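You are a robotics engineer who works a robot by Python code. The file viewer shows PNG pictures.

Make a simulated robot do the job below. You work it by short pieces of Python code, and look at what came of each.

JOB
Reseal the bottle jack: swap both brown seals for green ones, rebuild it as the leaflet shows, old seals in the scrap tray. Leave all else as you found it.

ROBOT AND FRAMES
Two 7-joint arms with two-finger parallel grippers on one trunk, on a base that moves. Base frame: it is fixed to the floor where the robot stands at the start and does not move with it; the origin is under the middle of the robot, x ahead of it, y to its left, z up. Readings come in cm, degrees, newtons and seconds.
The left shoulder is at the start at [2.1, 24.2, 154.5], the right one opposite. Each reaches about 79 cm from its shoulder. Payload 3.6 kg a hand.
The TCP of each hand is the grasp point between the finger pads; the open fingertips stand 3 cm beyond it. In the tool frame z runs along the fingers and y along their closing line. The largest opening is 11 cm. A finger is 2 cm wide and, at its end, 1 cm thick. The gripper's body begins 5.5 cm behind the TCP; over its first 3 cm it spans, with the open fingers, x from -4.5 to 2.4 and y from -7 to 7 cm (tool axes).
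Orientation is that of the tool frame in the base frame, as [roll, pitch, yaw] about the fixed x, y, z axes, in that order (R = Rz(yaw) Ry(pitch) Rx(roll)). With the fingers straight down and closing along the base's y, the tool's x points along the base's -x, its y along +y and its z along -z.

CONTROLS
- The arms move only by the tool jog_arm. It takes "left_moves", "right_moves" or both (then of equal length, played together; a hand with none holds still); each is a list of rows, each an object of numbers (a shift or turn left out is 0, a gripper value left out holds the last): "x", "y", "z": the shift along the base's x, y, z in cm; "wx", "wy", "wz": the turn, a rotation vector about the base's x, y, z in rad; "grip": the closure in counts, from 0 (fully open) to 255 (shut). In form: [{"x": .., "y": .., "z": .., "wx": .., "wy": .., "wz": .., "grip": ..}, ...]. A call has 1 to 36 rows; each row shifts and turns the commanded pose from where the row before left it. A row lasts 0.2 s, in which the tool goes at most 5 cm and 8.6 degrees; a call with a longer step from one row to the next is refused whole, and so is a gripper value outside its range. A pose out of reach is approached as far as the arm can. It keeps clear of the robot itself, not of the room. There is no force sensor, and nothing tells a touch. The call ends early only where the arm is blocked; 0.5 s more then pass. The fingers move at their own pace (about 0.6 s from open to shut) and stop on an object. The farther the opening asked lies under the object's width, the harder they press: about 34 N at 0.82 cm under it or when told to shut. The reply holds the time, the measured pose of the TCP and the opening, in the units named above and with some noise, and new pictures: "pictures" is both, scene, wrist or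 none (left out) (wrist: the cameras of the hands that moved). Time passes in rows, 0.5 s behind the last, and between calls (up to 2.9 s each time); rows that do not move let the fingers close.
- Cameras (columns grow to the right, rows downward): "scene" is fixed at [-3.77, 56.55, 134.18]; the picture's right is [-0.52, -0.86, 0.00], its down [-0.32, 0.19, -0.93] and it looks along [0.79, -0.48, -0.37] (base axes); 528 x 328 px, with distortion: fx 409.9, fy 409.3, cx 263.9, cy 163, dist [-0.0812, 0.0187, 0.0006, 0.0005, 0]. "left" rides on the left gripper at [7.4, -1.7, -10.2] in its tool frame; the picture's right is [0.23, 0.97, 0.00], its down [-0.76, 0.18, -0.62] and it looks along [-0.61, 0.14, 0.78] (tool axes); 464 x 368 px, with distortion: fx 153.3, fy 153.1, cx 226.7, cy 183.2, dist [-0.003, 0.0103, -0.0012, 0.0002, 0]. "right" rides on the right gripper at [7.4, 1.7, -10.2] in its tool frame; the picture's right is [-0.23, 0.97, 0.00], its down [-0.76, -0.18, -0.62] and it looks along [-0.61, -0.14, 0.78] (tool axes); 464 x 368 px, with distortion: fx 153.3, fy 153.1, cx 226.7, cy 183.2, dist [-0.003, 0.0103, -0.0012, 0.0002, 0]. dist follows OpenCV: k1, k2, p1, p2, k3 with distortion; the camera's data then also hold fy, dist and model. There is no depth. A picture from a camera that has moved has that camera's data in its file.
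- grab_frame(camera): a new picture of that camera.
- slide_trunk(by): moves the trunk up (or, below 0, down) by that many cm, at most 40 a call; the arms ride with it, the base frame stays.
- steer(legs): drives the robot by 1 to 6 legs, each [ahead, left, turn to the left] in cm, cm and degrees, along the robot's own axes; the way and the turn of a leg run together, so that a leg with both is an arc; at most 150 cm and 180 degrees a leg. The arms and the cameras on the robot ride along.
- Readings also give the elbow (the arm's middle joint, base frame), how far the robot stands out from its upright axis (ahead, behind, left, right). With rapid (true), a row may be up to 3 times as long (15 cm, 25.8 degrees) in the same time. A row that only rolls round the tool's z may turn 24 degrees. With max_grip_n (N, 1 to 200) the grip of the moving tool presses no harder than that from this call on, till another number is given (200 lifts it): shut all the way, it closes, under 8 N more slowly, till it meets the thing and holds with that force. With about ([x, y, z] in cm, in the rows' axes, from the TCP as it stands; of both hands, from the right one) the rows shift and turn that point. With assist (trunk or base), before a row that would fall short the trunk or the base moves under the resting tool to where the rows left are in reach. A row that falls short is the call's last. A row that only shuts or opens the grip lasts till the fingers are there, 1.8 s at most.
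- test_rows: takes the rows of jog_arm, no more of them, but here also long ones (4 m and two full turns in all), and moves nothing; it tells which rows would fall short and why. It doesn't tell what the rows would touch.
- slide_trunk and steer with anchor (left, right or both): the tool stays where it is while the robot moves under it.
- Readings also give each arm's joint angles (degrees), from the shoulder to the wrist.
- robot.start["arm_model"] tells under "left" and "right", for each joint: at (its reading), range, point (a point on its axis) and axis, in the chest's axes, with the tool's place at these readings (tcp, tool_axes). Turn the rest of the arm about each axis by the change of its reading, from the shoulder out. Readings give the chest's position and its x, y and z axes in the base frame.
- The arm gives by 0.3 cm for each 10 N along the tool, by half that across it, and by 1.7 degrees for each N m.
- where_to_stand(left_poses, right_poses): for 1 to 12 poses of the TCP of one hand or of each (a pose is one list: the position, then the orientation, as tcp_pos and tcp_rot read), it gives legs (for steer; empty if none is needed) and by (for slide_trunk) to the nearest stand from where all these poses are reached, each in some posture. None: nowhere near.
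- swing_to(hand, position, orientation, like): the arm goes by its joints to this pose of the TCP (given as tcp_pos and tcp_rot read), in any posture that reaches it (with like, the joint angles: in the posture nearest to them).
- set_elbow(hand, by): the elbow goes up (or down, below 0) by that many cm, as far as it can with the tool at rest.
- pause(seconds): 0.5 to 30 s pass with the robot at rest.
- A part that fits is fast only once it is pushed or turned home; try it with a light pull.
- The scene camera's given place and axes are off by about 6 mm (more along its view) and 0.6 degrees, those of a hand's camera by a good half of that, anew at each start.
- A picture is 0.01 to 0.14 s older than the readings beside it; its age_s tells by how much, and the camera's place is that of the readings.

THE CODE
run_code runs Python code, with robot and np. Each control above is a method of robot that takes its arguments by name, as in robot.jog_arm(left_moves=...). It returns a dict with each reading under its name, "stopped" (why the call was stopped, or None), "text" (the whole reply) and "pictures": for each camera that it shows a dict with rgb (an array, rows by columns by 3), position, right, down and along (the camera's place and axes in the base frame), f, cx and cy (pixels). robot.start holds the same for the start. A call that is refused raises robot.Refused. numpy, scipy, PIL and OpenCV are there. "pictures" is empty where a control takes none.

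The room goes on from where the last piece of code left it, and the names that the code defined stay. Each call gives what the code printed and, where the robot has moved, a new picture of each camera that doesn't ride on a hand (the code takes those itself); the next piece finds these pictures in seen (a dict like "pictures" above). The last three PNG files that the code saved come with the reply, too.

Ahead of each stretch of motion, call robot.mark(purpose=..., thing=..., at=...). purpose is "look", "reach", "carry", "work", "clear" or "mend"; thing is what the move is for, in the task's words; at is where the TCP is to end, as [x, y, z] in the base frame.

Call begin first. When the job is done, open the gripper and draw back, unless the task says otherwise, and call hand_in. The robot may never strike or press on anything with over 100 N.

Request:
begin()

```text
The code runs in /workdir/runs/start0.
t: 0.0
left_tcp_pos: [40.85, 4.18, 111.82]
left_tcp_rot: [-180.0, 0.0, 180.0]
left_grip_width: 10.99
left_joint angles: [21.7, -9.0, -27.1, 80.4, 49.4, -130.3, 76.1]
left_elbow: [15.59, 18.1, 127.21]
right_tcp_pos: [46.05, -30.49, 114.8]
right_tcp_rot: [-180.0, 0.0, 180.0]
right_grip_width: 11.03
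right_joint angles: [27.6, -5.7, 18.9, 82.7, 114.6, 136.3, 110.0]
right_elbow: [18.99, -22.07, 128.24]
trunk travel left (down, up): [-65.8, 10.5]
robot x, y, heading: [-0.01, 0.26, 0.0]
stands out: [51.6, 27.0, 30.3, 37.4]
chest position: [0.19, 0.01, 154.45]
chest axes: [[1.0, 0.0, -0.003], [0.0, 1.0, 0.0001], [0.003, -0.0001, 1.0]]
at 0 s; pictures: scene
```

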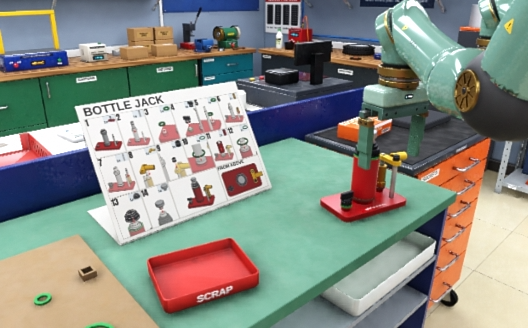

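```python
import cv2, json
from PIL import Image
def save(p,name,s=2):
    im=Image.fromarray(p['rgb']); im=im.resize((im.width*s,im.height*s),Image.LANCZOS); im.save(name)
print(robot.start.keys())
print(robot.start['arm_model'])
for c in ['scene','left','right']:
    r=robot.grab_frame(camera=c)
    p=r['pictures'][c]
    print(c,{k:v for k,v in p.items() if k!='rgb'})
    save(p,c+'.png',3)
```

```text
dict_keys(['stopped', 'text', 't', 'left_tcp_pos', 'left_tcp_rot', 'left_grip_width', 'left_joint angles', 'left_elbow', 'right_tcp_pos', 'right_tcp_rot', 'right_grip_width', 'right_joint angles', 'right_elbow', 'trunk travel left (down, up)', 'robot x, y, heading', 'stands out', 'chest position', 'chest axes', 'pictures', 'arm_model'])
{'left': {'at': [21.69, -9.04, -27.06, 80.39, 49.37, -130.31, 76.1], 'range': [[-66.0, 170.0], [-23.0, 147.0], [-147.0, 147.0], [2.0, 144.0], [-164.0, 164.0], [-164.0, 164.0], [-172.0, 172.0]], 'point': [[1.94, 17.38, 0.02], [1.94, 24.18, 0.02], [5.36, 22.71, -8.56], [15.67, 17.97, -27.45], [24.17, 13.41, -28.09], [40.83, 4.22, -23.45], [40.85, 4.22, -28.95]], 'axis': [[0.0, -1.0, 0.0001], [0.9291, 0.0, 0.3699], [-0.3653, 0.1572, 0.9175], [-0.4745, -0.8795, -0.0382], [-0.8507, 0.4692, -0.2371], [-0.8418, -0.2087, 0.4978], [-0.0027, -0.0003, 1.0]], 'slides': [False, False, False, False, False, False, False], 'tcp': [40.89, 4.23, -42.45], 'tool_axes': [[-1.0, -0.0006, -0.0027], [-0.0006, 1.0, 0.0003], [0.0027, 0.0003, -1.0]]}, 'right': {'at': [27.6, -5.74, 18.89, 82.74, 114.61, 136.32, 110.0], 'range': [[-66.0, 170.0], [-23.0, 147.0], [-147.0, 147.0], [2.0, 144.0], [-164.0, 164.0], [-164.0, 164.0], [-172.0, 172.0]], 'point': [[1.94, -17.36, 0.03], [1.94, -24.16, 0.03], [6.26, -23.22, -8.22], [18.82, -21.98, -26.28], [28.18, -24.4, -26.26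], [45.9, -30.41, -20.48], [45.92, -30.41, -25.98]], 'axis': [[0.0, -1.0, 0.0001], [-0.8861, 0.0, -0.4636], [0.4612, 0.0999, -0.8816], [-0.243, -0.9414, -0.2338], [0.9048, -0.3069, 0.2952], [0.8155, 0.296, -0.4974], [0.0034, 0.0, -1.0]], 'slides': [False, False, False, False, False, False, False], 'tcp': [45.97, -30.41, -39.48], 'tool_axes': [[-1.0, 0.0001, -0.0034], [0.0001, 1.0, 0.0], [0.0034, 0.0, -1.0]]}}
scene {'position': array([ -3.77,  56.55, 134.18]), 'right': array([-0.517, -0.856,  0.   ]), 'down': array([-0.3199,  0.1932, -0.9275]), 'along': array([ 0.7939, -0.4796, -0.3738]), 'f': 409.9, 'cx': 263.9, 'cy': 163.0, 'fy': 409.3, 'dist': array([-0.0812,  0.0187,  0.0006,  0.0005,  0.    ]), 'model': 'radial', 'age_s': 0.103}
left {'position': array([ 33.59,   2.49, 122.12]), 'right': array([-2.279e-01,  9.737e-01, -9.000e-04]), 'down': array([0.7611, 0.1787, 0.6235]), 'along': array([ 0.6073,  0.1414, -0.7818]), 'f': 153.3, 'cx': 226.7, 'cy': 183.2, 'fy': 153.1, 'dist': array([-0.003 ,  0.0103, -0.0012,  0.0002,  0.    ]), 'model': 'radial', 'age_s': 0.027}
right {'position': array([ 38.69, -28.66, 124.97]), 'right': array([ 2.270e-01,  9.739e-01, -7.000e-04]), 'down': array([ 0.761 , -0.177 ,  0.6241]), 'along': array([ 0.6078, -0.1422, -0.7813]), 'f': 153.3, 'cx': 226.7, 'cy': 183.2, 'fy': 153.1, 'dist': array([-0.003 ,  0.0103, -0.0012,  0.0002,  0.    ]), 'model': 'radial', 'age_s': 0.033}
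at 0 s; pictures: scene.png, left.png, right.png
```

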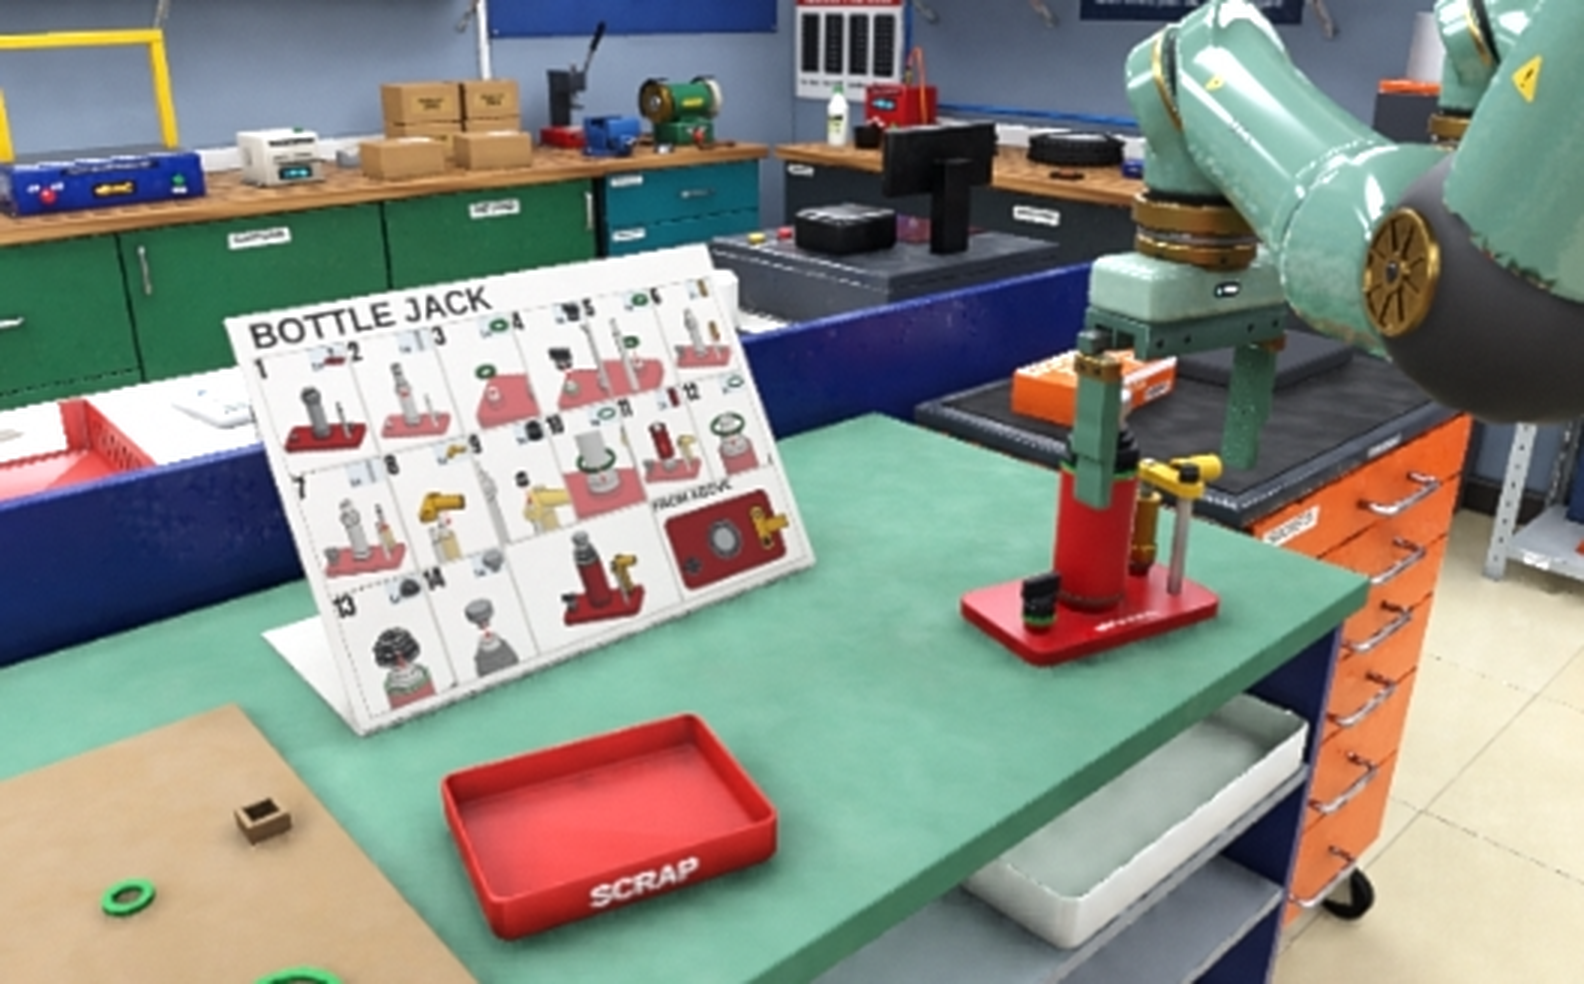

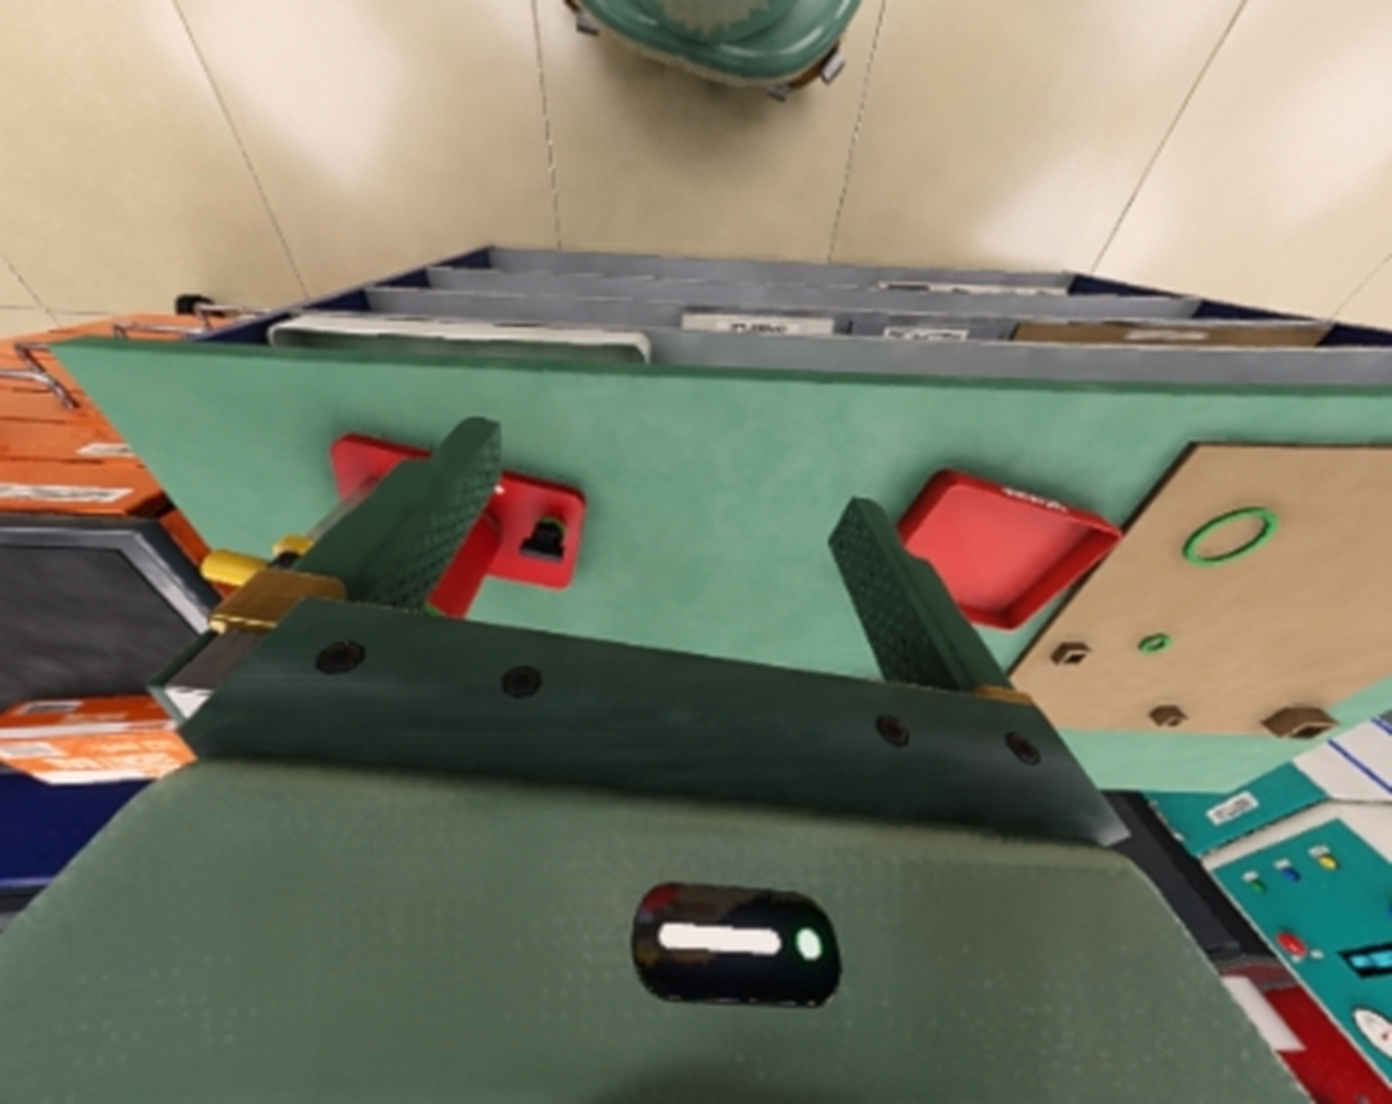

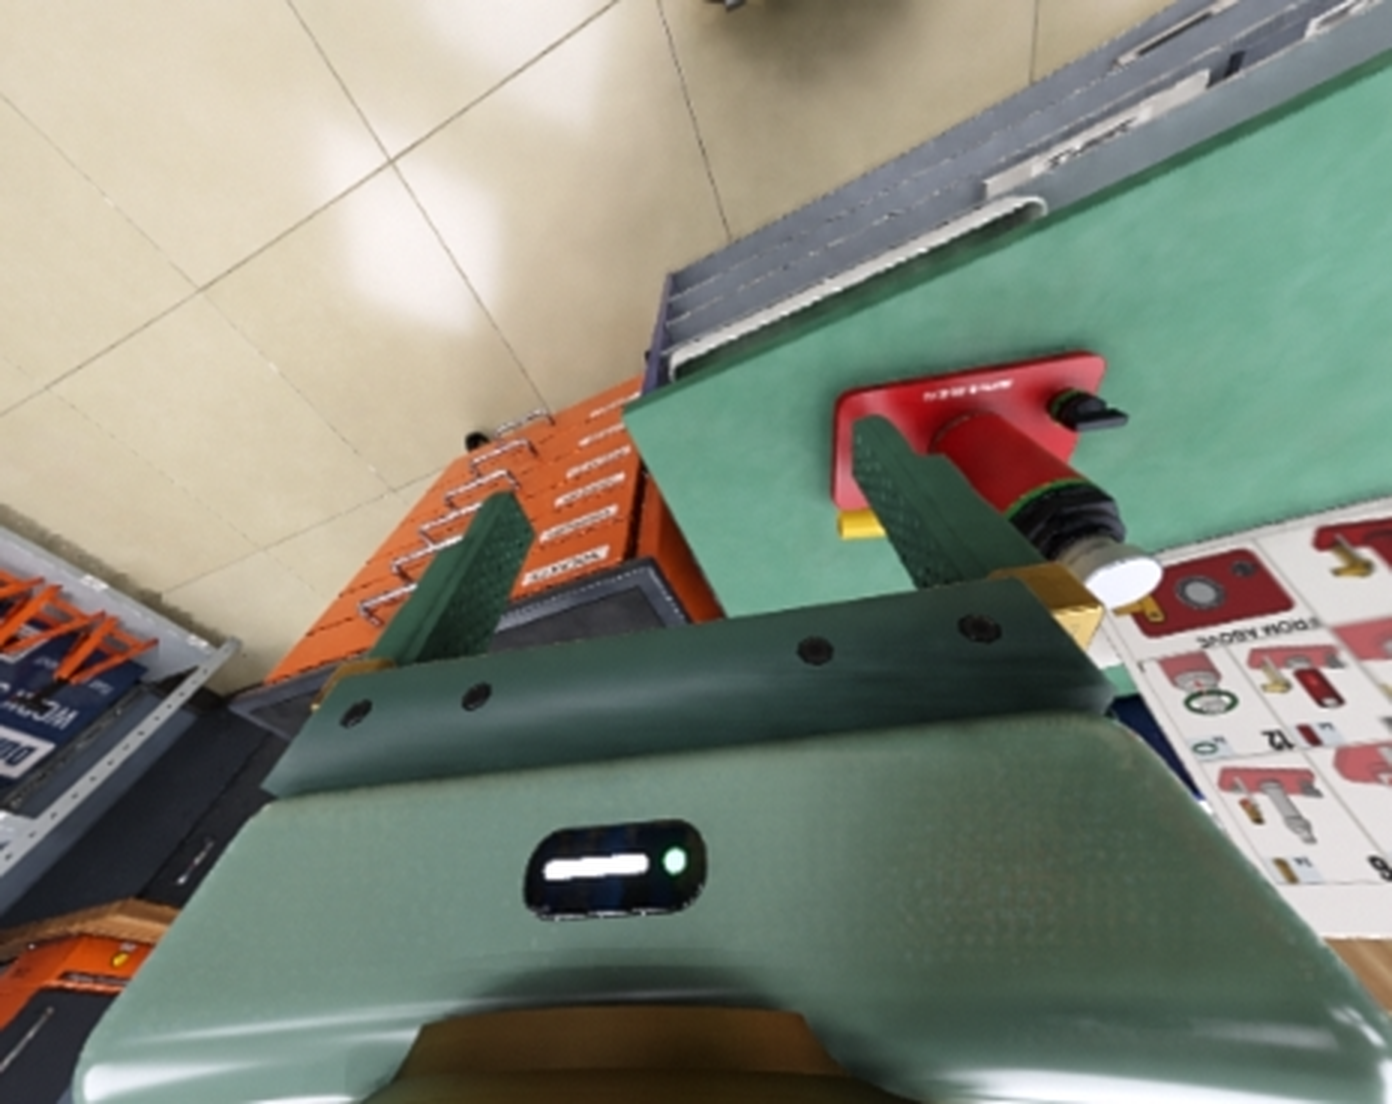

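```python
def avg(c,n=8):
    ims=[]
    for i in range(n):
        p=robot.grab_frame(camera=c)['pictures'][c]; ims.append(p['rgb'].astype(float))
    p=dict(p); p['rgb']=np.clip(np.mean(ims,0),0,255).round().astype(np.uint8); return p
def crop(p,box,s,name,rot=False,grid=None):
    im=Image.fromarray(p['rgb']).crop(box); im=im.resize((im.width*s,im.height*s),Image.BICUBIC)
    if rot: im=im.rotate(180)
    im.save(name)
S0=avg('scene',12); L0=avg('left');R0=avg('right')
crop(S0,(70,75,280,250),7,'a.png')
crop(S0,(310,100,420,230),10,'b.png')
crop(R0,(260,100,464,320),6,'c.png',True)
```

```text
at 0 s; pictures: a.png, b.png, c.png
```

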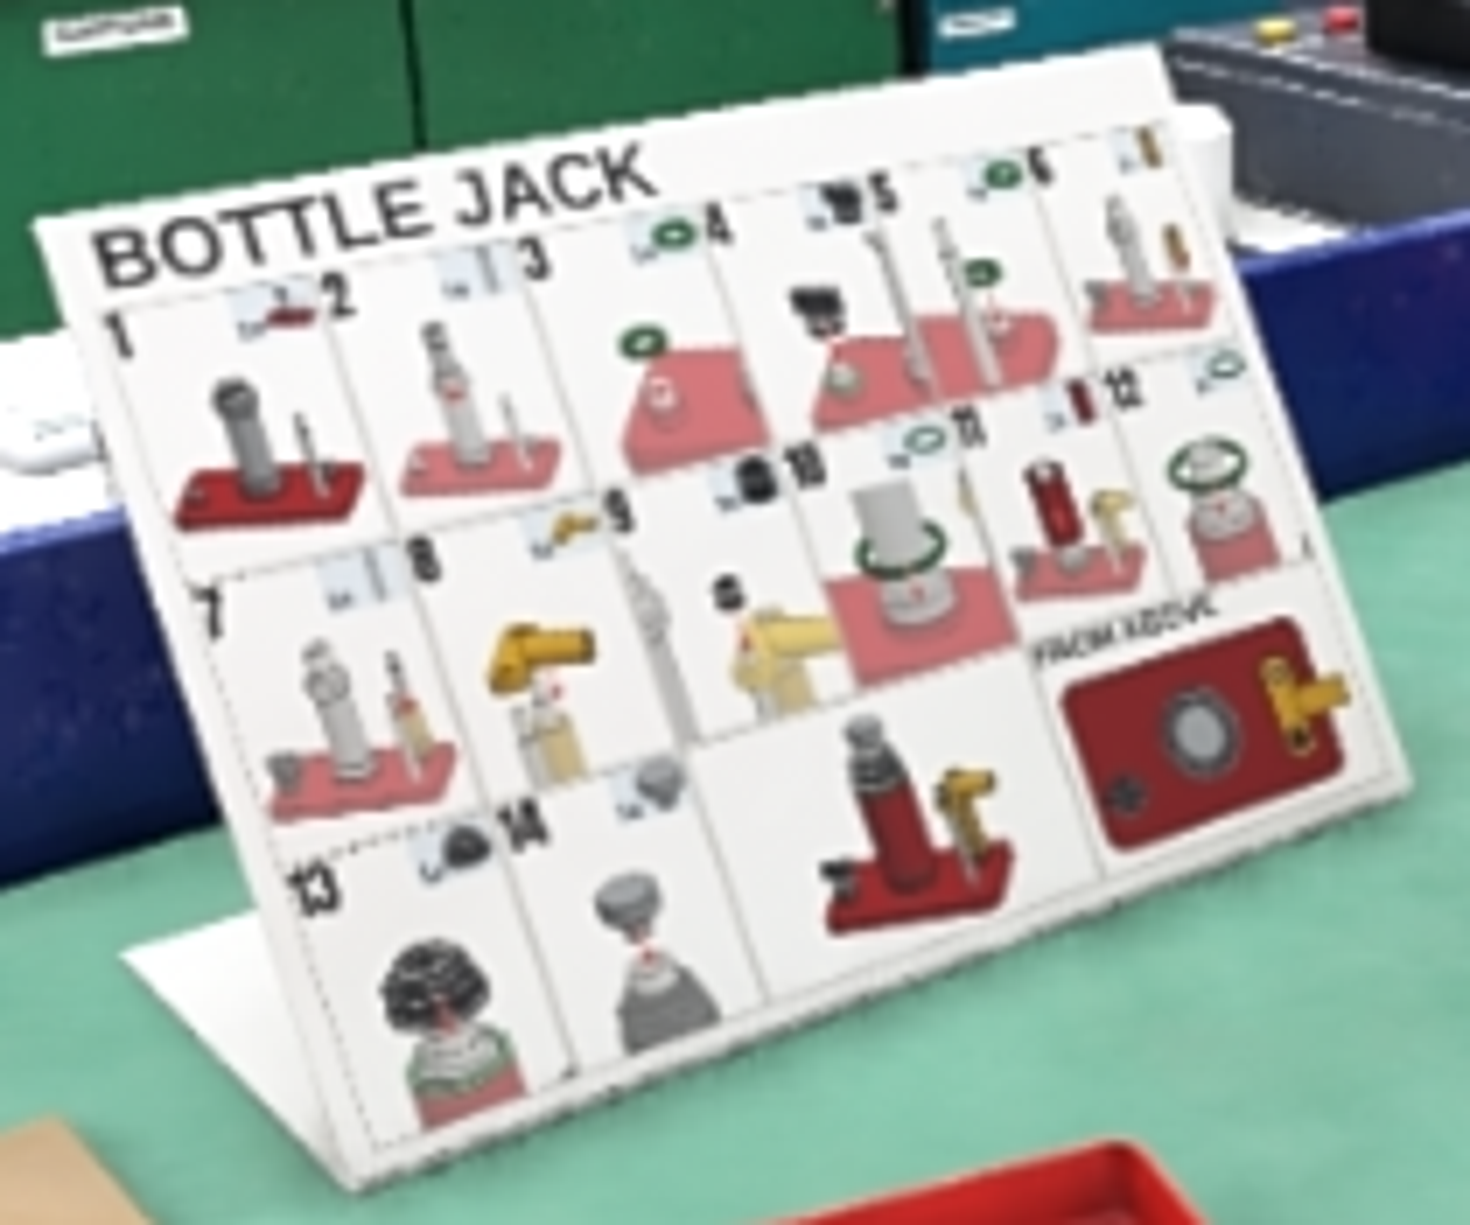

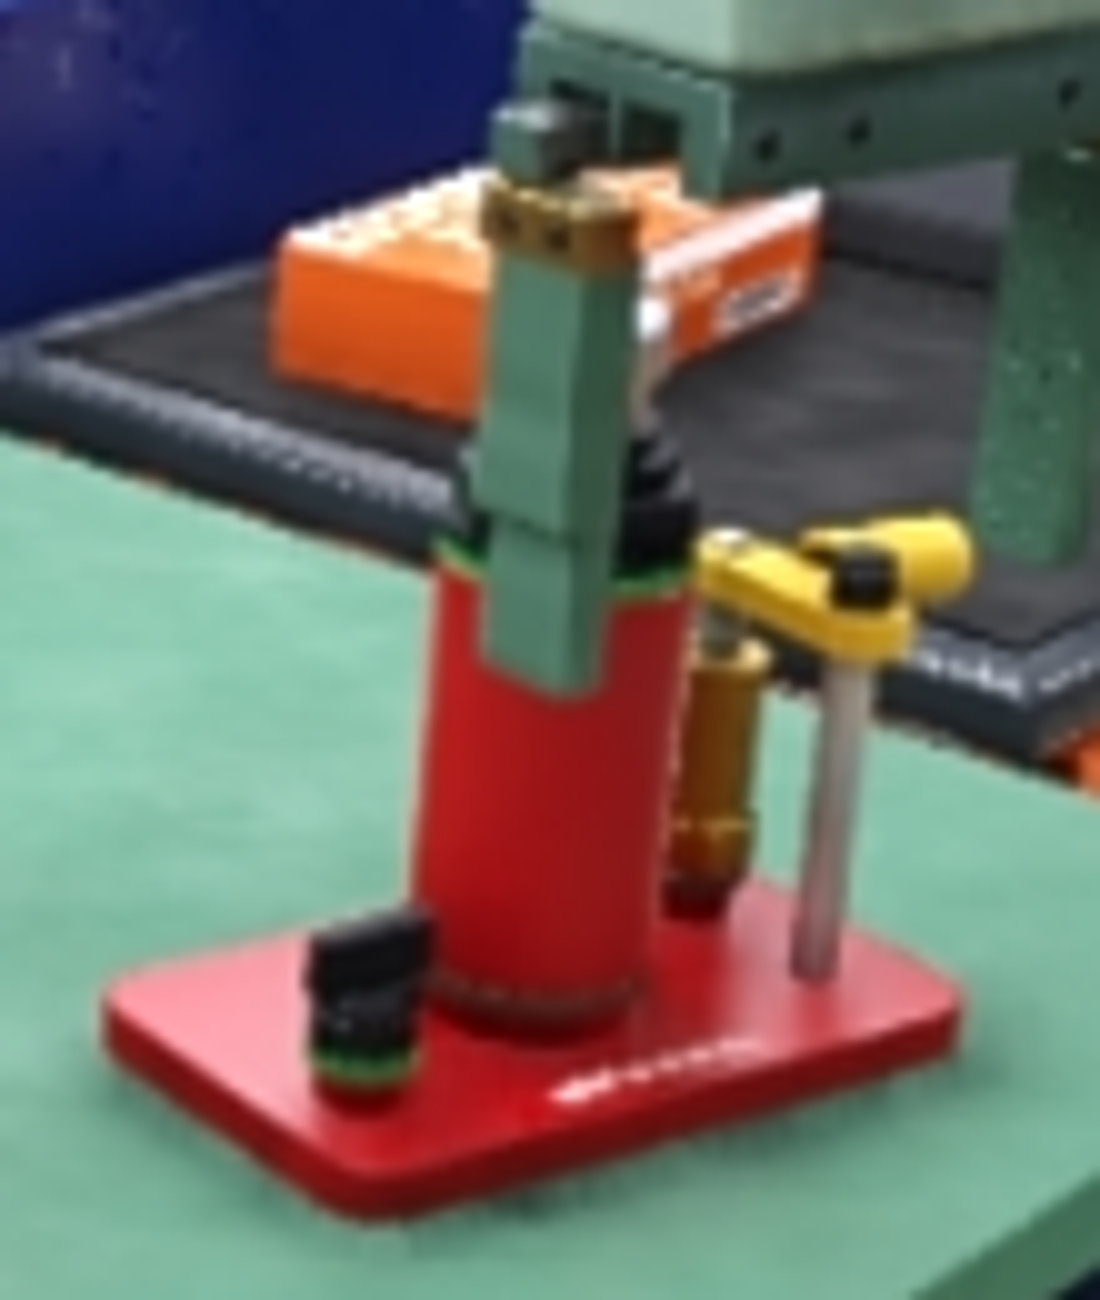

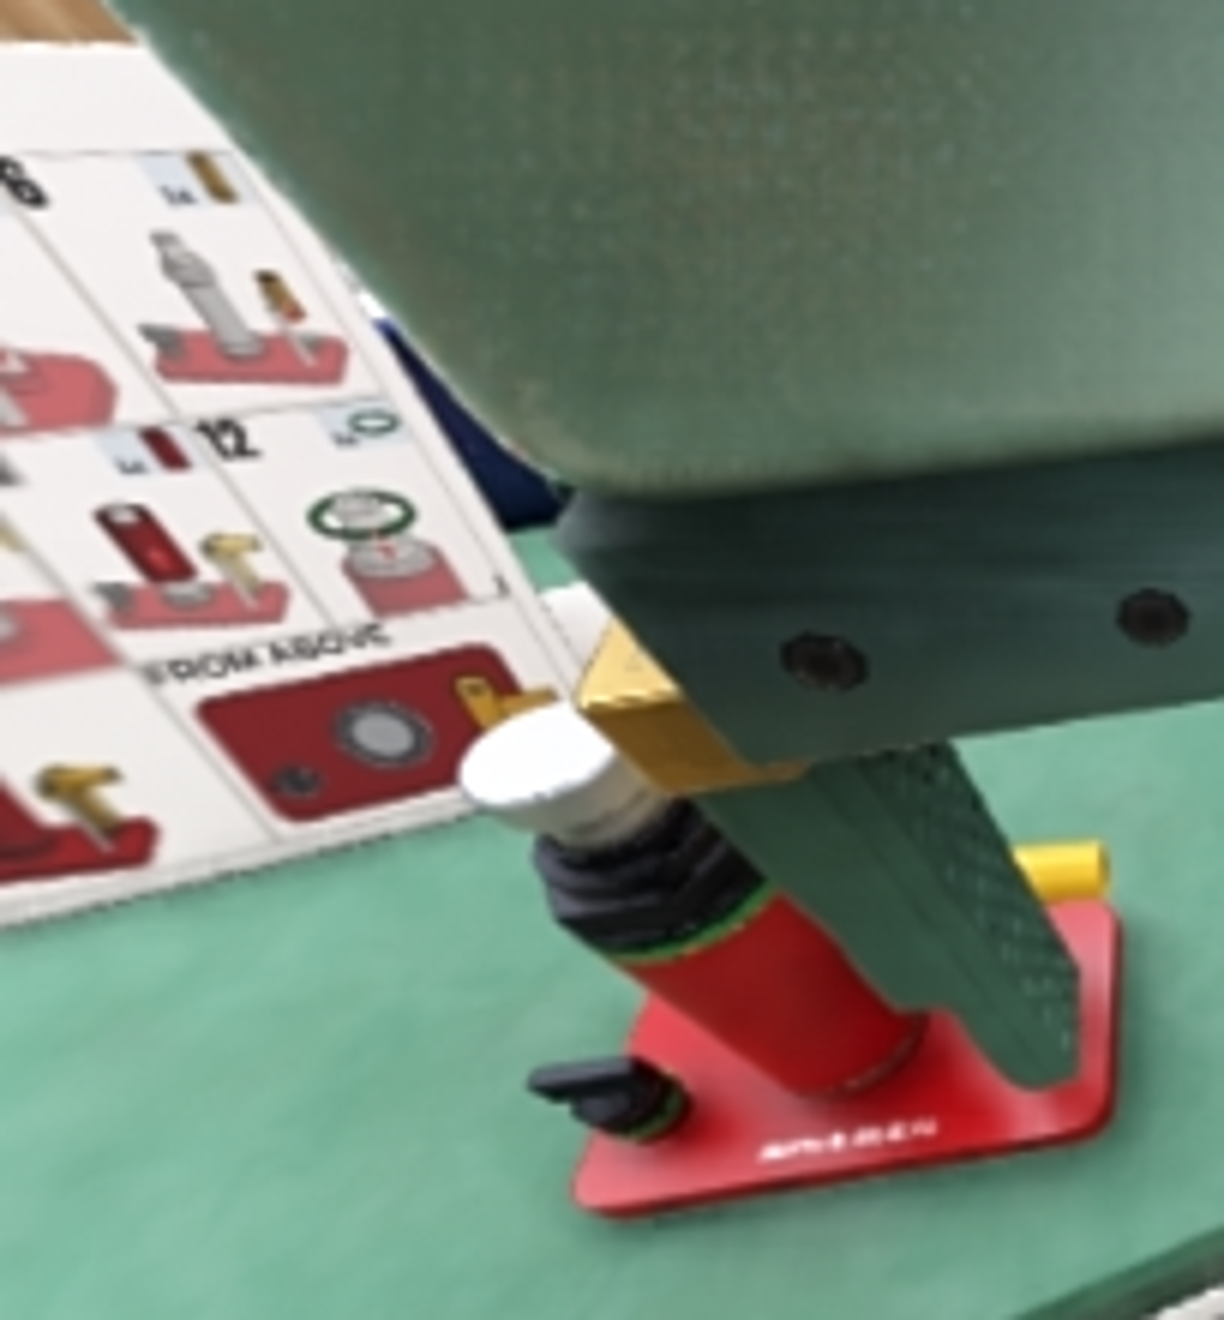

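```python
from scipy.spatial.transform import Rotation as Rot
from scipy.optimize import least_squares
from PIL import ImageDraw
def Kof(p): return np.array([[p['f'],0,p['cx']],[0,p['fy'],p['cy']],[0,0,1.]])
def Rof(p):
    M=np.array([p['right'],p['down'],p['along']],float); U,s,Vt=np.linalg.svd(M); return U@Vt
def ray(p,u,v):
    x=cv2.undistortPoints(np.array([[[u,v]]],float),Kof(p),np.array(p['dist']))[0,0]
    d=Rof(p).T@np.array([x[0],x[1],1.]); return np.array(p['position'],float),d/np.linalg.norm(d)
def proj(p,X):
    X=np.atleast_2d(np.array(X,float)); c=(X-p['position'])@Rof(p).T
    x=c[:,0]/c[:,2]; y=c[:,1]/c[:,2]; k1,k2,p1,p2,k3=p['dist']; r2=x*x+y*y
    f=1+k1*r2+k2*r2**2+k3*r2**3
    xd=x*f+2*p1*x*y+p2*(r2+2*x*x); yd=y*f+p1*(r2+2*y*y)+2*p2*x*y
    return np.c_[p['f']*xd+p['cx'],p['fy']*yd+p['cy']]
def onz(p,u,v,z):
    o,d=ray(p,u,v); return o+d*(z-o[2])/d[2]
def tri(*obs):
    A=np.zeros((3,3));b=np.zeros(3);rs=[]
    for p,u,v in obs:
        o,d=ray(p,u,v);M=np.eye(3)-np.outer(d,d);A+=M;b+=M@o;rs.append((o,M))
    X=np.linalg.solve(A,b); return X.round(2),[round(float(np.linalg.norm(M@(X-o))),2) for o,M in rs]
def view(p,box,s,name,pts=None,lines=None,step=10,gain=1.0,gamma=1.0):
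    a=p['rgb'].astype(float)/255
    a=(np.clip(a*gain,0,1)**gamma*255).astype(np.uint8)
    im=Image.fromarray(a).crop(box); im=im.resize((im.width*s,im.height*s),Image.BICUBIC)
    d=ImageDraw.Draw(im)
    f=lambda u,v:((u-box[0]+.5)*s,(v-box[1]+.5)*s)
    for u in range((box[0]//step+1)*step,box[2],step):
        x,_=f(u,0); d.line([x,0,x,8],fill='yellow'); d.text((x+2,8),str(u),fill='yellow')
        for v in range((box[1]//step+1)*step,box[3],step):
            x,y=f(u,v); d.ellipse([x-1,y-1,x+1,y+1],fill='cyan')
    for v in range((box[1]//step+1)*step,box[3],step):
        _,y=f(0,v); d.line([0,y,8,y],fill='yellow'); d.text((10,y-5),str(v),fill='yellow')
    if pts is not None:
        for u,v in proj(p,pts):
            x,y=f(u,v); d.line([x-5,y,x+5,y],fill='magenta'); d.line([x,y-5,x,y+5],fill='magenta')
    if lines is not None:
        for l in lines:
            q=[f(u,v) for u,v in proj(p,l)]; d.line(q,fill='magenta')
    if name: im.save(name)
    return im
def circ(c,r,n=48):
    t=np.linspace(0,2*np.pi,n+1); return np.c_[c[0]+r*np.cos(t),c[1]+r*np.sin(t),np.full(n+1,c[2])]
view(L0,(290,130,464,260),8,'a.png')
view(S0,(0,220,280,328),5,'b.png')
view(L0,(60,120,220,220),8,'c.png')
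```

```text
at 0 s; pictures: a.png, b.png, c.png
```

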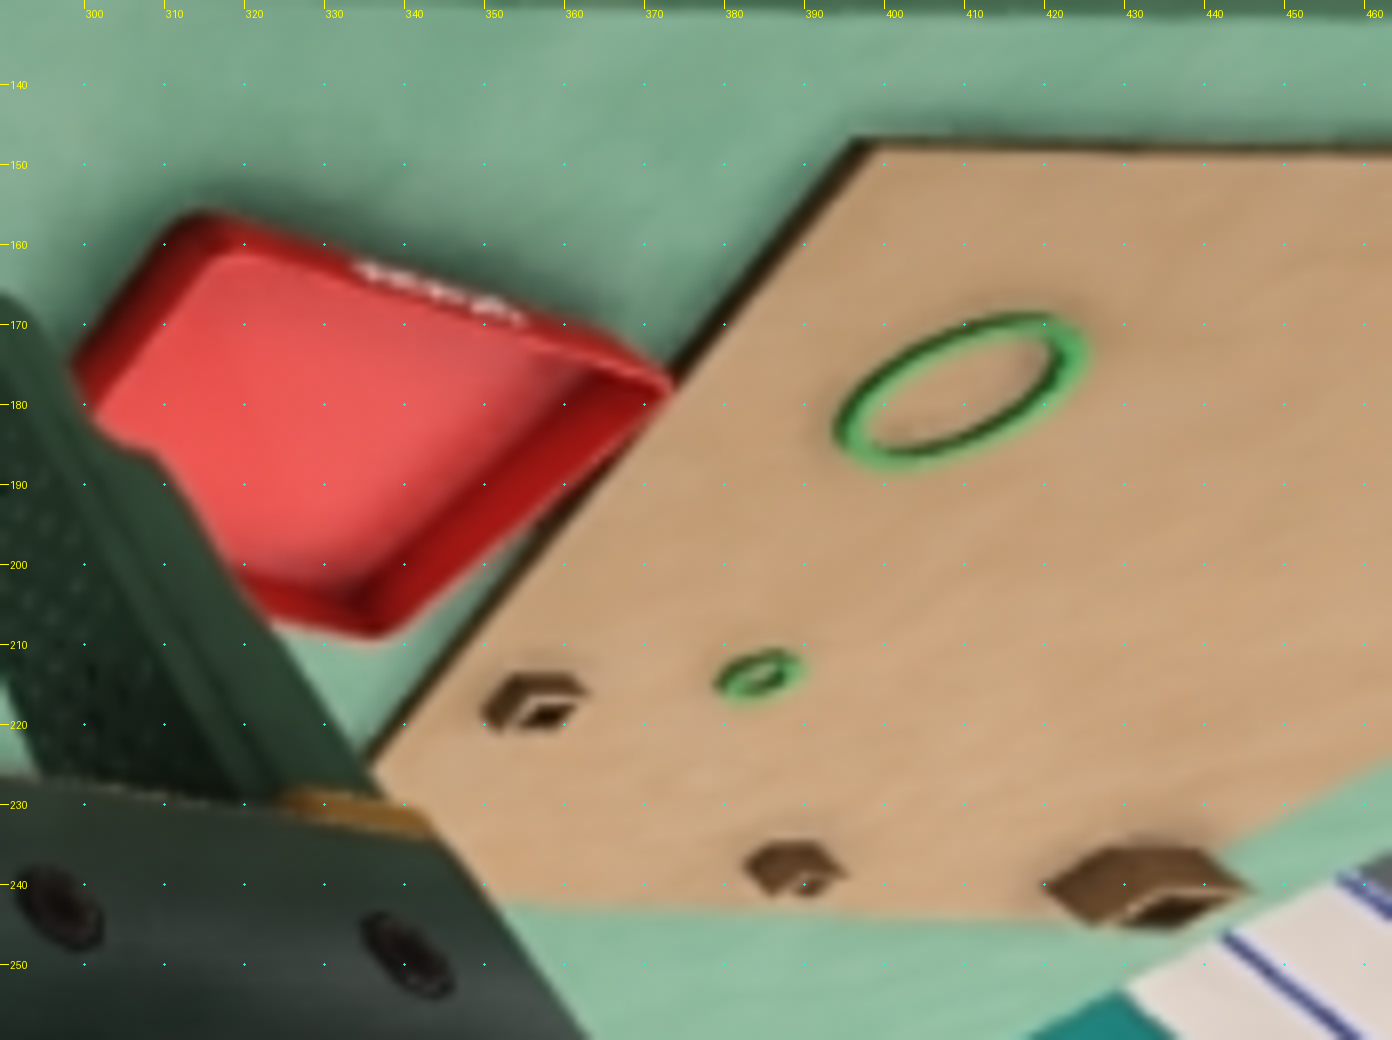

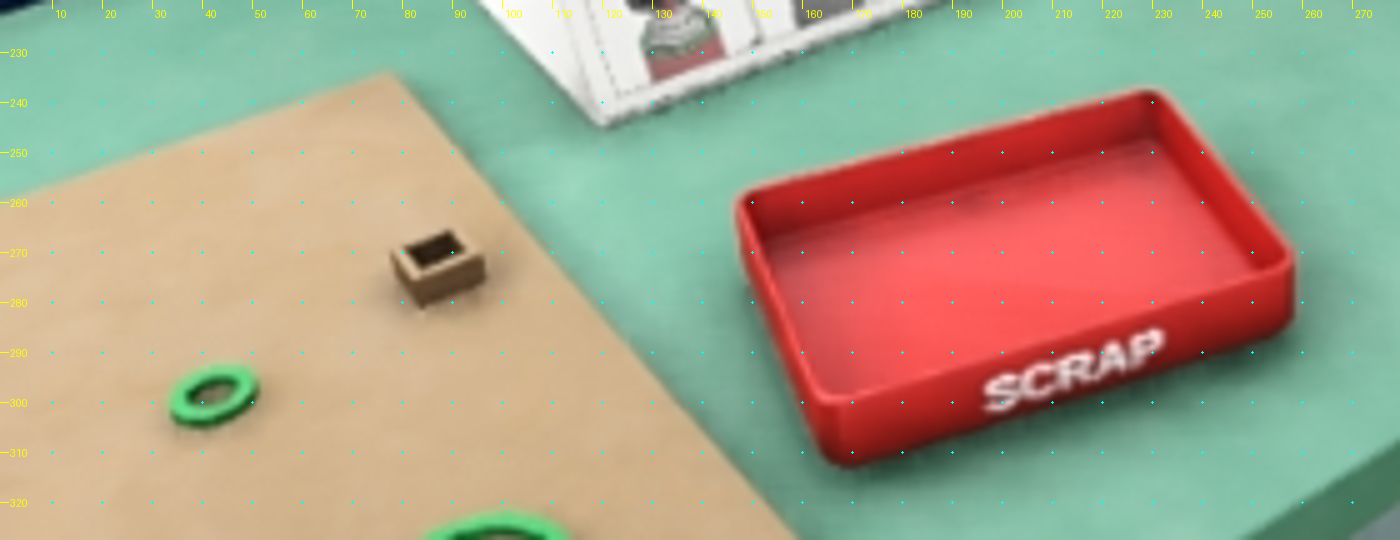

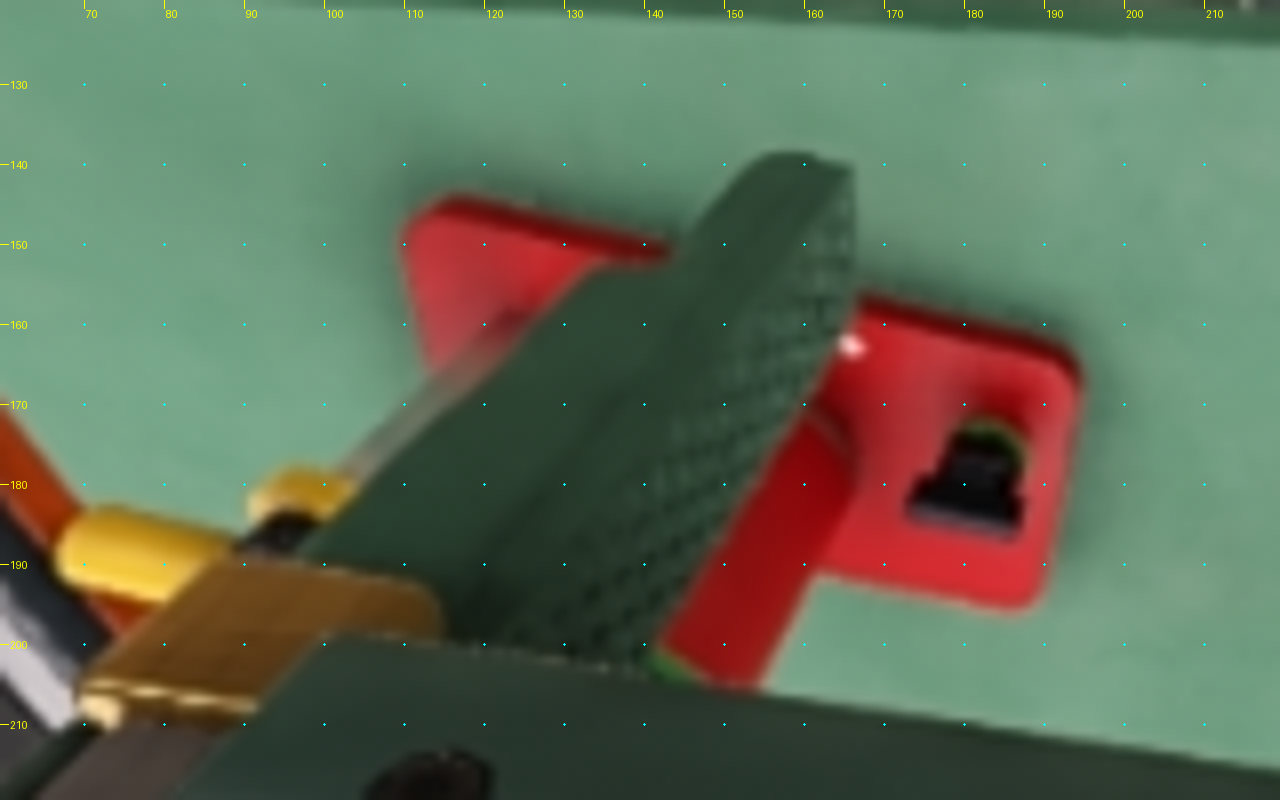

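```python
print('small seal',tri((S0,42.3,298.3),(L0,384.3,213.9)))
print('holder',tri((S0,86.5,269.3),(L0,357.3,218.7)))
print('tray corner',tri((S0,165,299.5),(L0,372.5,178)))
print('tray corner',tri((S0,257,271.5),(L0,317,161)))
print('tray corner',tri((S0,148,259),(L0,336,208.7)))
print('valve top',tri((S0,347,193),(L0,180,184.5),(R0,362.5,139.5)))
print('bench corner',tri((S0,456,193),(L0,18,115),(R0,208,136)))
print('socket end',tri((S0,405,155.5),(L0,68,187.5),(R0,280,174.5)))
print('nut',tri((S0,396,156.5),(L0,95,186)))
view(R0,(260,100,400,220),9,'a.png')
view(S0,(310,100,420,230),10,'b.png')
```

```text
small seal (array([59.82, 60.77, 89.23]), [0.11, 0.11])
holder (array([63.1 , 53.  , 90.11]), [0.09, 0.09])
tray corner (array([47.8 , 43.61, 90.72]), [0.14, 0.14])
tray corner (array([46.75, 27.45, 90.48]), [0.02, 0.02])
tray corner (array([60.12, 42.64, 90.51]), [0.11, 0.11])
valve top (array([58.58, -3.19, 93.09]), [0.28, 0.42, 0.16])
bench corner (array([ 52.23, -36.84,  87.4 ]), [0.53, 0.75, 0.27])
socket end (array([ 59.01, -22.36,  98.94]), [0.78, 0.75, 0.29])
nut (array([ 58.37, -18.39,  98.82]), [0.03, 0.03])
at 0 s; pictures: a.png, b.png
```

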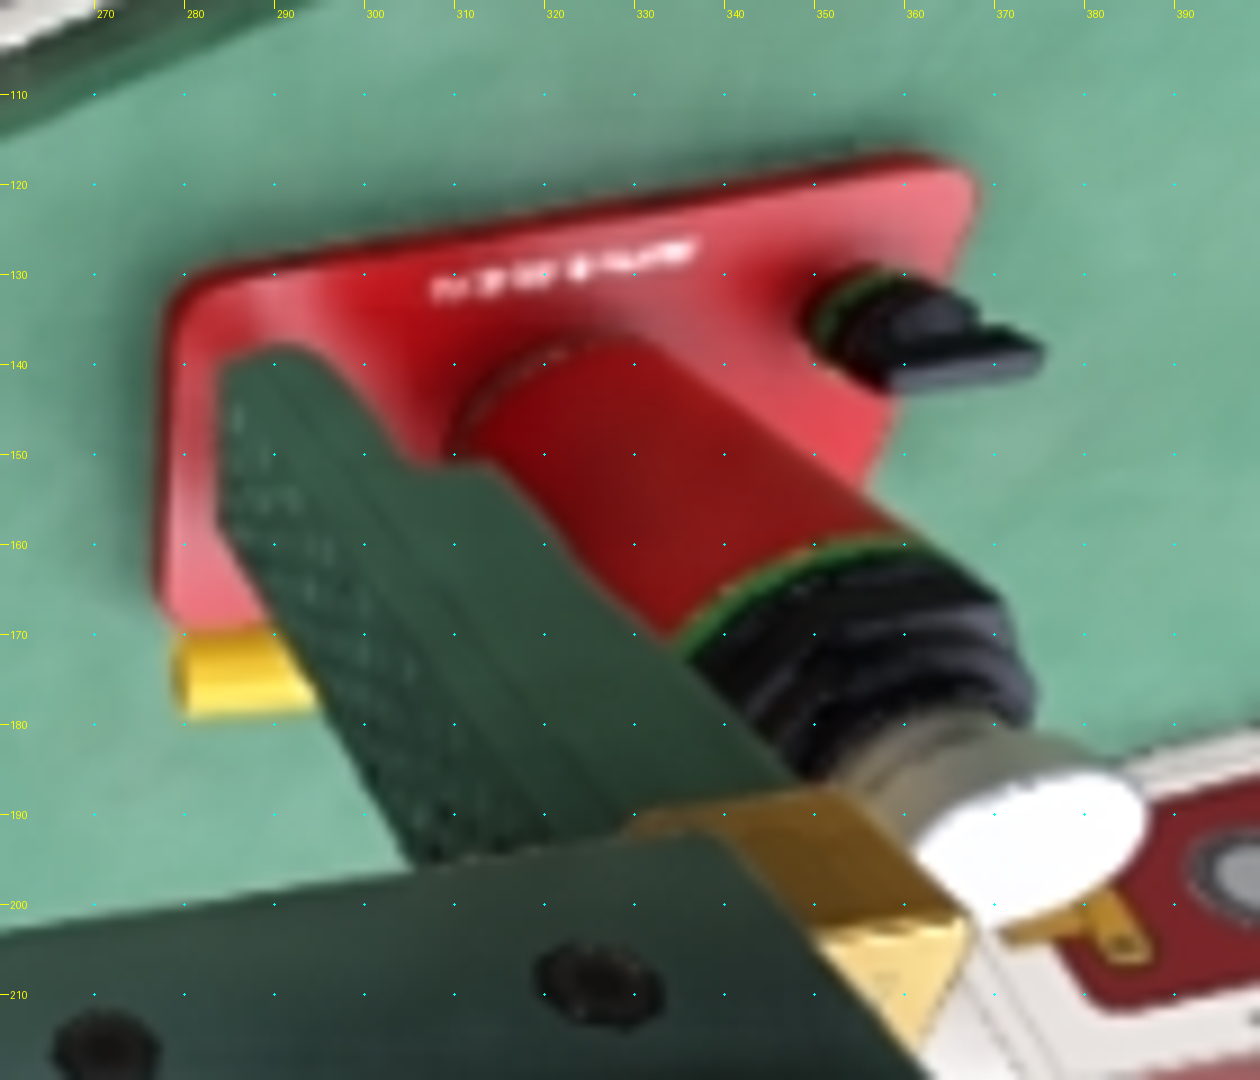

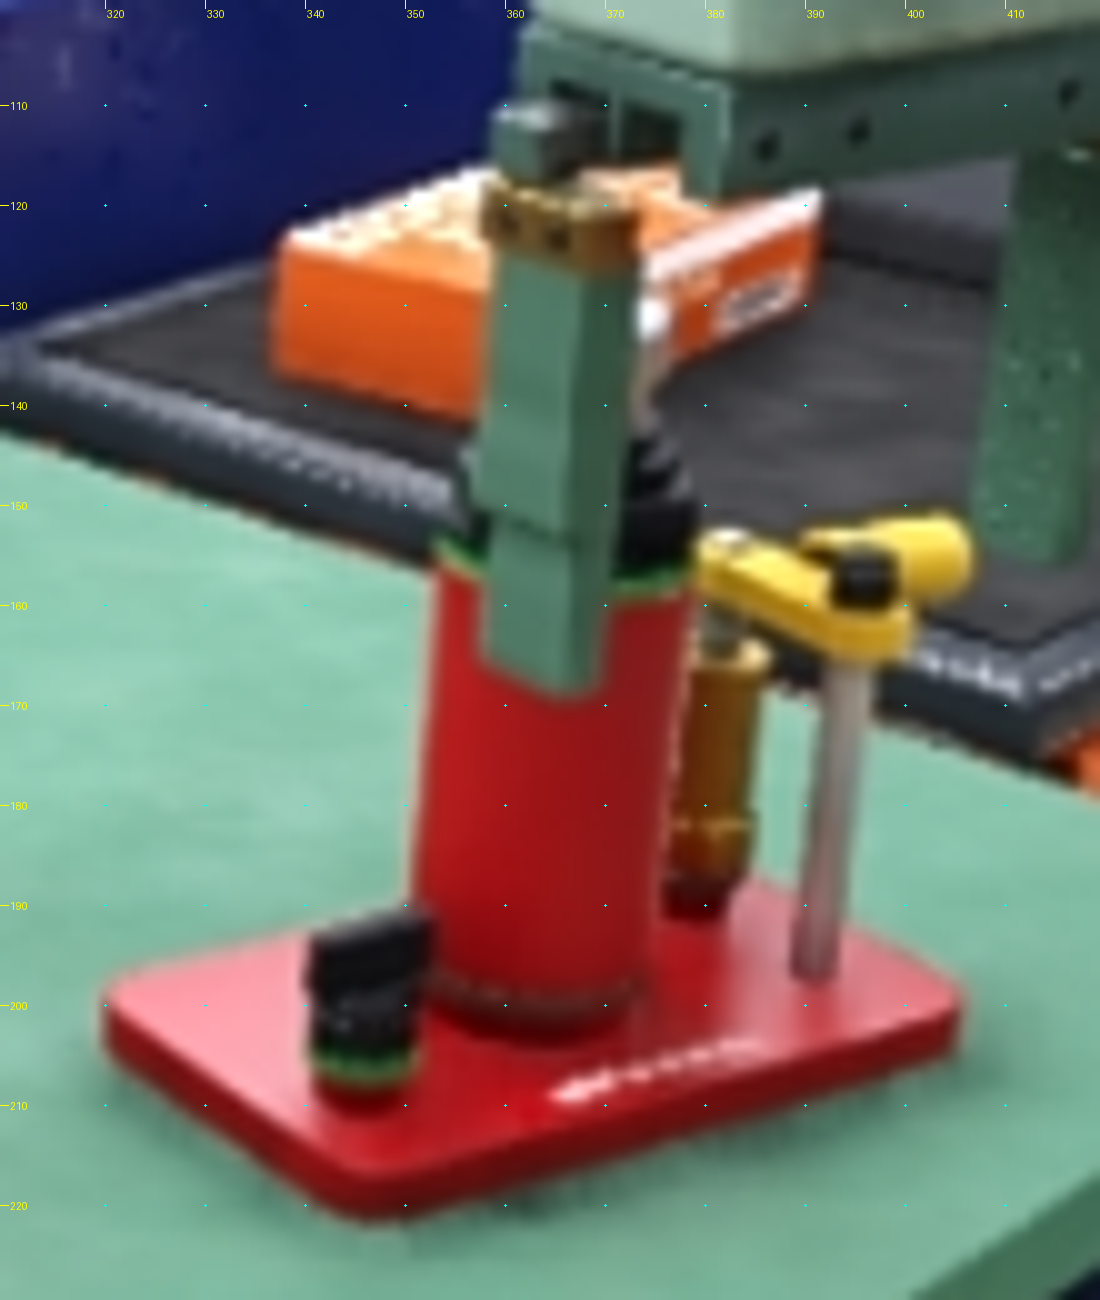

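```python
Z=87.8
for n,(u,v) in dict(leafBL=(120.5,245),leafBR=(272,188),leafBack=(87,211),benchFar=(291,137),benchFrontR=(456,193),benchFront=(250,328),boardc=(77.5,233.5)).items():
    print(n,onz(S0,u,v,Z).round(1))
for n,(u,v,z) in dict(bigseal=(409.5,178.5,89),h2=(390,240,90),h3=(435.5,243,91.5),boardFR=(398,148.5,88.6),boardBL=(440,234,88.6),edge1=(460,131,Z),edge2=(220,125,Z)).items():
    print(n,onz(L0,u,v,z).round(1))
for n,(u,v) in dict(c1=(346,217),c2=(407,199),c3=(318,198),valve=(346,207.5),post=(391,196.5),pump=(379,189.5),tank=(363,198)).items():
    print(n,onz(S0,u,v,89).round(1))
# leaflet top
o,d=ray(S0,75,106); print(o+d*85,o+d*90,o+d*95)
print(tri((S0,236,82),(R0,441,313)))
dn=[-180,0,180]
print(robot.where_to_stand(left_poses=[[60,61,91]+dn,[51,58,91]+dn,[61,-10,92]+dn,[64,-17,92]+dn,[61,-10,120]+dn],right_poses=[[61,-10,92]+dn,[61,-10,122]+dn,[64,-17,92]+dn,[70,-28,92]+dn]))
```

```text
leafBL [71.5 45.3 87.8]
leafBR [78.6  4.3 87.8]
leafBack [90.4 48.8 87.8]
benchFar [111.2 -24.3  87.8]
benchFrontR [ 51.1 -34.9  87.8]
benchFront [38.2 33.7 87.8]
boardc [80.7 52.3 87.8]
bigseal [46.7 55.4 89. ]
h2 [71.2 74.  90. ]
h3 [67.1 86.5 91.5]
boardFR [40.4 45.2 88.6]
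boardBL [65.1 89.7 88.6]
edge1 [34.6 54.8 87.8]
edge2 [44.7  3.5 87.8]
c1 [55.1 -0.4 89. ]
c2 [ 54.  -19.2  89. ]
c3 [65.8 -0.9 89. ]
valve [58.5 -3.4 89. ]
post [ 57.  -16.8  89. ]
pump [ 61.5 -17.2  89. ]
tank [ 60.1 -10.3  89. ]
[ 78.81520184  48.55680654 115.71941238] [ 83.67315489  48.08661869 114.63349546] [ 88.53110794  47.61643084 113.54757855]
(array([ 92.52,   7.05, 114.47]), [0.7, 0.7])
{'stopped': None, 'text': 'legs: [[22.5, 0.0, 0.0], [0.0, 0.0, -15.0]]\nby: -40.0', 'legs': [[22.5, 0.0, 0.0], [0.0, 0.0, -15.0]], 'by': -40.0, 'pictures': {}}
at 0 s; pictures: scene
```

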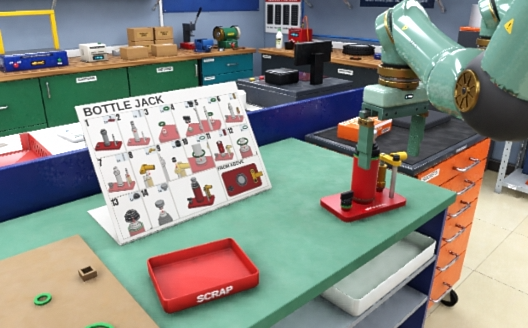

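```python
for z in (0,10,20,30): print(z,onz(L0,255,28,z).round(1),onz(L0,197,9,z).round(1),onz(L0,278,24,z).round(1))
print('shelf foot',onz(L0,164,83,0).round(1),onz(L0,357,91,0).round(1))
AM=robot.start['arm_model']
def fk(h,q):
    m=AM[h]; T=np.eye(4); pts=[]
    for i in range(7):
        a=np.array(m['axis'][i]);a=a/np.linalg.norm(a);p=np.array(m['point'][i])
        pts.append(T[:3,:3]@p+T[:3,3])
        R=Rot.from_rotvec(a*np.radians(q[i]-m['at'][i])).as_matrix()
        Ti=np.eye(4);Ti[:3,:3]=R;Ti[:3,3]=p-R@p;T=T@Ti
    R0_=Rot.from_matrix(np.array(m['tool_axes']).T).as_matrix()
    return T[:3,:3]@np.array(m['tcp'])+T[:3,3],T[:3,:3]@R0_,pts
def ik(h,pos,R,chest,Rc,q0=None,w=0.002):
    m=AM[h];rg=np.array(m['range']);q0=np.array(m['at'] if q0 is None else q0,float)
    pl=Rc.T@(np.array(pos)-chest);Rl=Rc.T@R
    def f(q):
        p,Rr,_=fk(h,q);return np.r_[p-pl,30*Rot.from_matrix(Rl.T@Rr).as_rotvec(),w*(q-q0)]
    s=least_squares(f,np.clip(q0,rg[:,0]+2.1,rg[:,1]-2.1),bounds=(rg[:,0]+2,rg[:,1]-2),max_nfev=60)
    return s.x.round(1),round(float(np.linalg.norm(s.fun[:6])),2)
Rdn=Rot.from_euler('xyz',[-180,0,180],degrees=True).as_matrix()
def ori(az=0,tilt=0,roll=0):
    # fingers down, leaned by tilt toward azimuth az; roll = extra turn about the finger axis (ccw seen from above)
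    return Rot.from_euler('z',az,degrees=True).as_matrix()@Rot.from_euler('y',-tilt,degrees=True).as_matrix()@Rot.from_euler('z',roll,degrees=True).as_matrix()@Rdn
def eul(R): return Rot.from_matrix(R).as_euler('xyz',degrees=True).round(2).tolist()
print(ori(0,45).round(2))
for Ls,Rs in [([[60,61,91]+dn],None),([[60,61,91]+dn,[61.5,-17,93]+dn],None),(None,[[61,-10,92]+dn,[61,-10,122]+dn,[64,-17,92]+dn]),([[60,61,91]+dn,[71,74,98]+dn],[[61,-10,92]+dn,[61,-10,122]+dn,[64,-17,92]+dn])]:
    kw={}
    if Ls: kw['left_poses']=Ls
    if Rs: kw['right_poses']=Rs
    print(robot.where_to_stand(**kw)['text'])
print(robot.test_rows(right_moves=[dict(x=14,y=20,z=-22)])['text'])
```

```text
0 [16.5 14.6  0. ] [ 17.  -17.7   0. ] [12.3 26.5  0. ]
10 [17.9 13.7 10. ] [ 18.4 -16.   10. ] [14.  24.5 10. ]
20 [19.3 12.7 20. ] [ 19.7 -14.4  20. ] [15.8 22.6 20. ]
30 [20.7 11.7 30. ] [ 21.1 -12.7  30. ] [17.5 20.6 30. ]
shelf foot [ 54.6 -35.8   0. ] [29.7 92.9  0. ]
[[-0.71  0.    0.71]
 [ 0.    1.   -0.  ]
 [-0.71  0.   -0.71]]
legs: [[15.0, 15.0, 0.0]]
by: -30.0
legs: [[22.5, 0.0, 0.0], [0.0, 0.0, -15.0]]
by: -40.0
legs: [[15.0, 0.0, 0.0]]
by: -30.0
legs: [[15.0, 30.0, 0.0]]
by: -40.0
right hand would fall short: row 1 (row 1: the arm is stretched; short by 16.0 cm and 0.0 degrees; the last pose is in reach with the trunk moved by -35.0 cm; with assist the robot looks for a place from which the rows are in reach)
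at 0 s; pictures: scene
```

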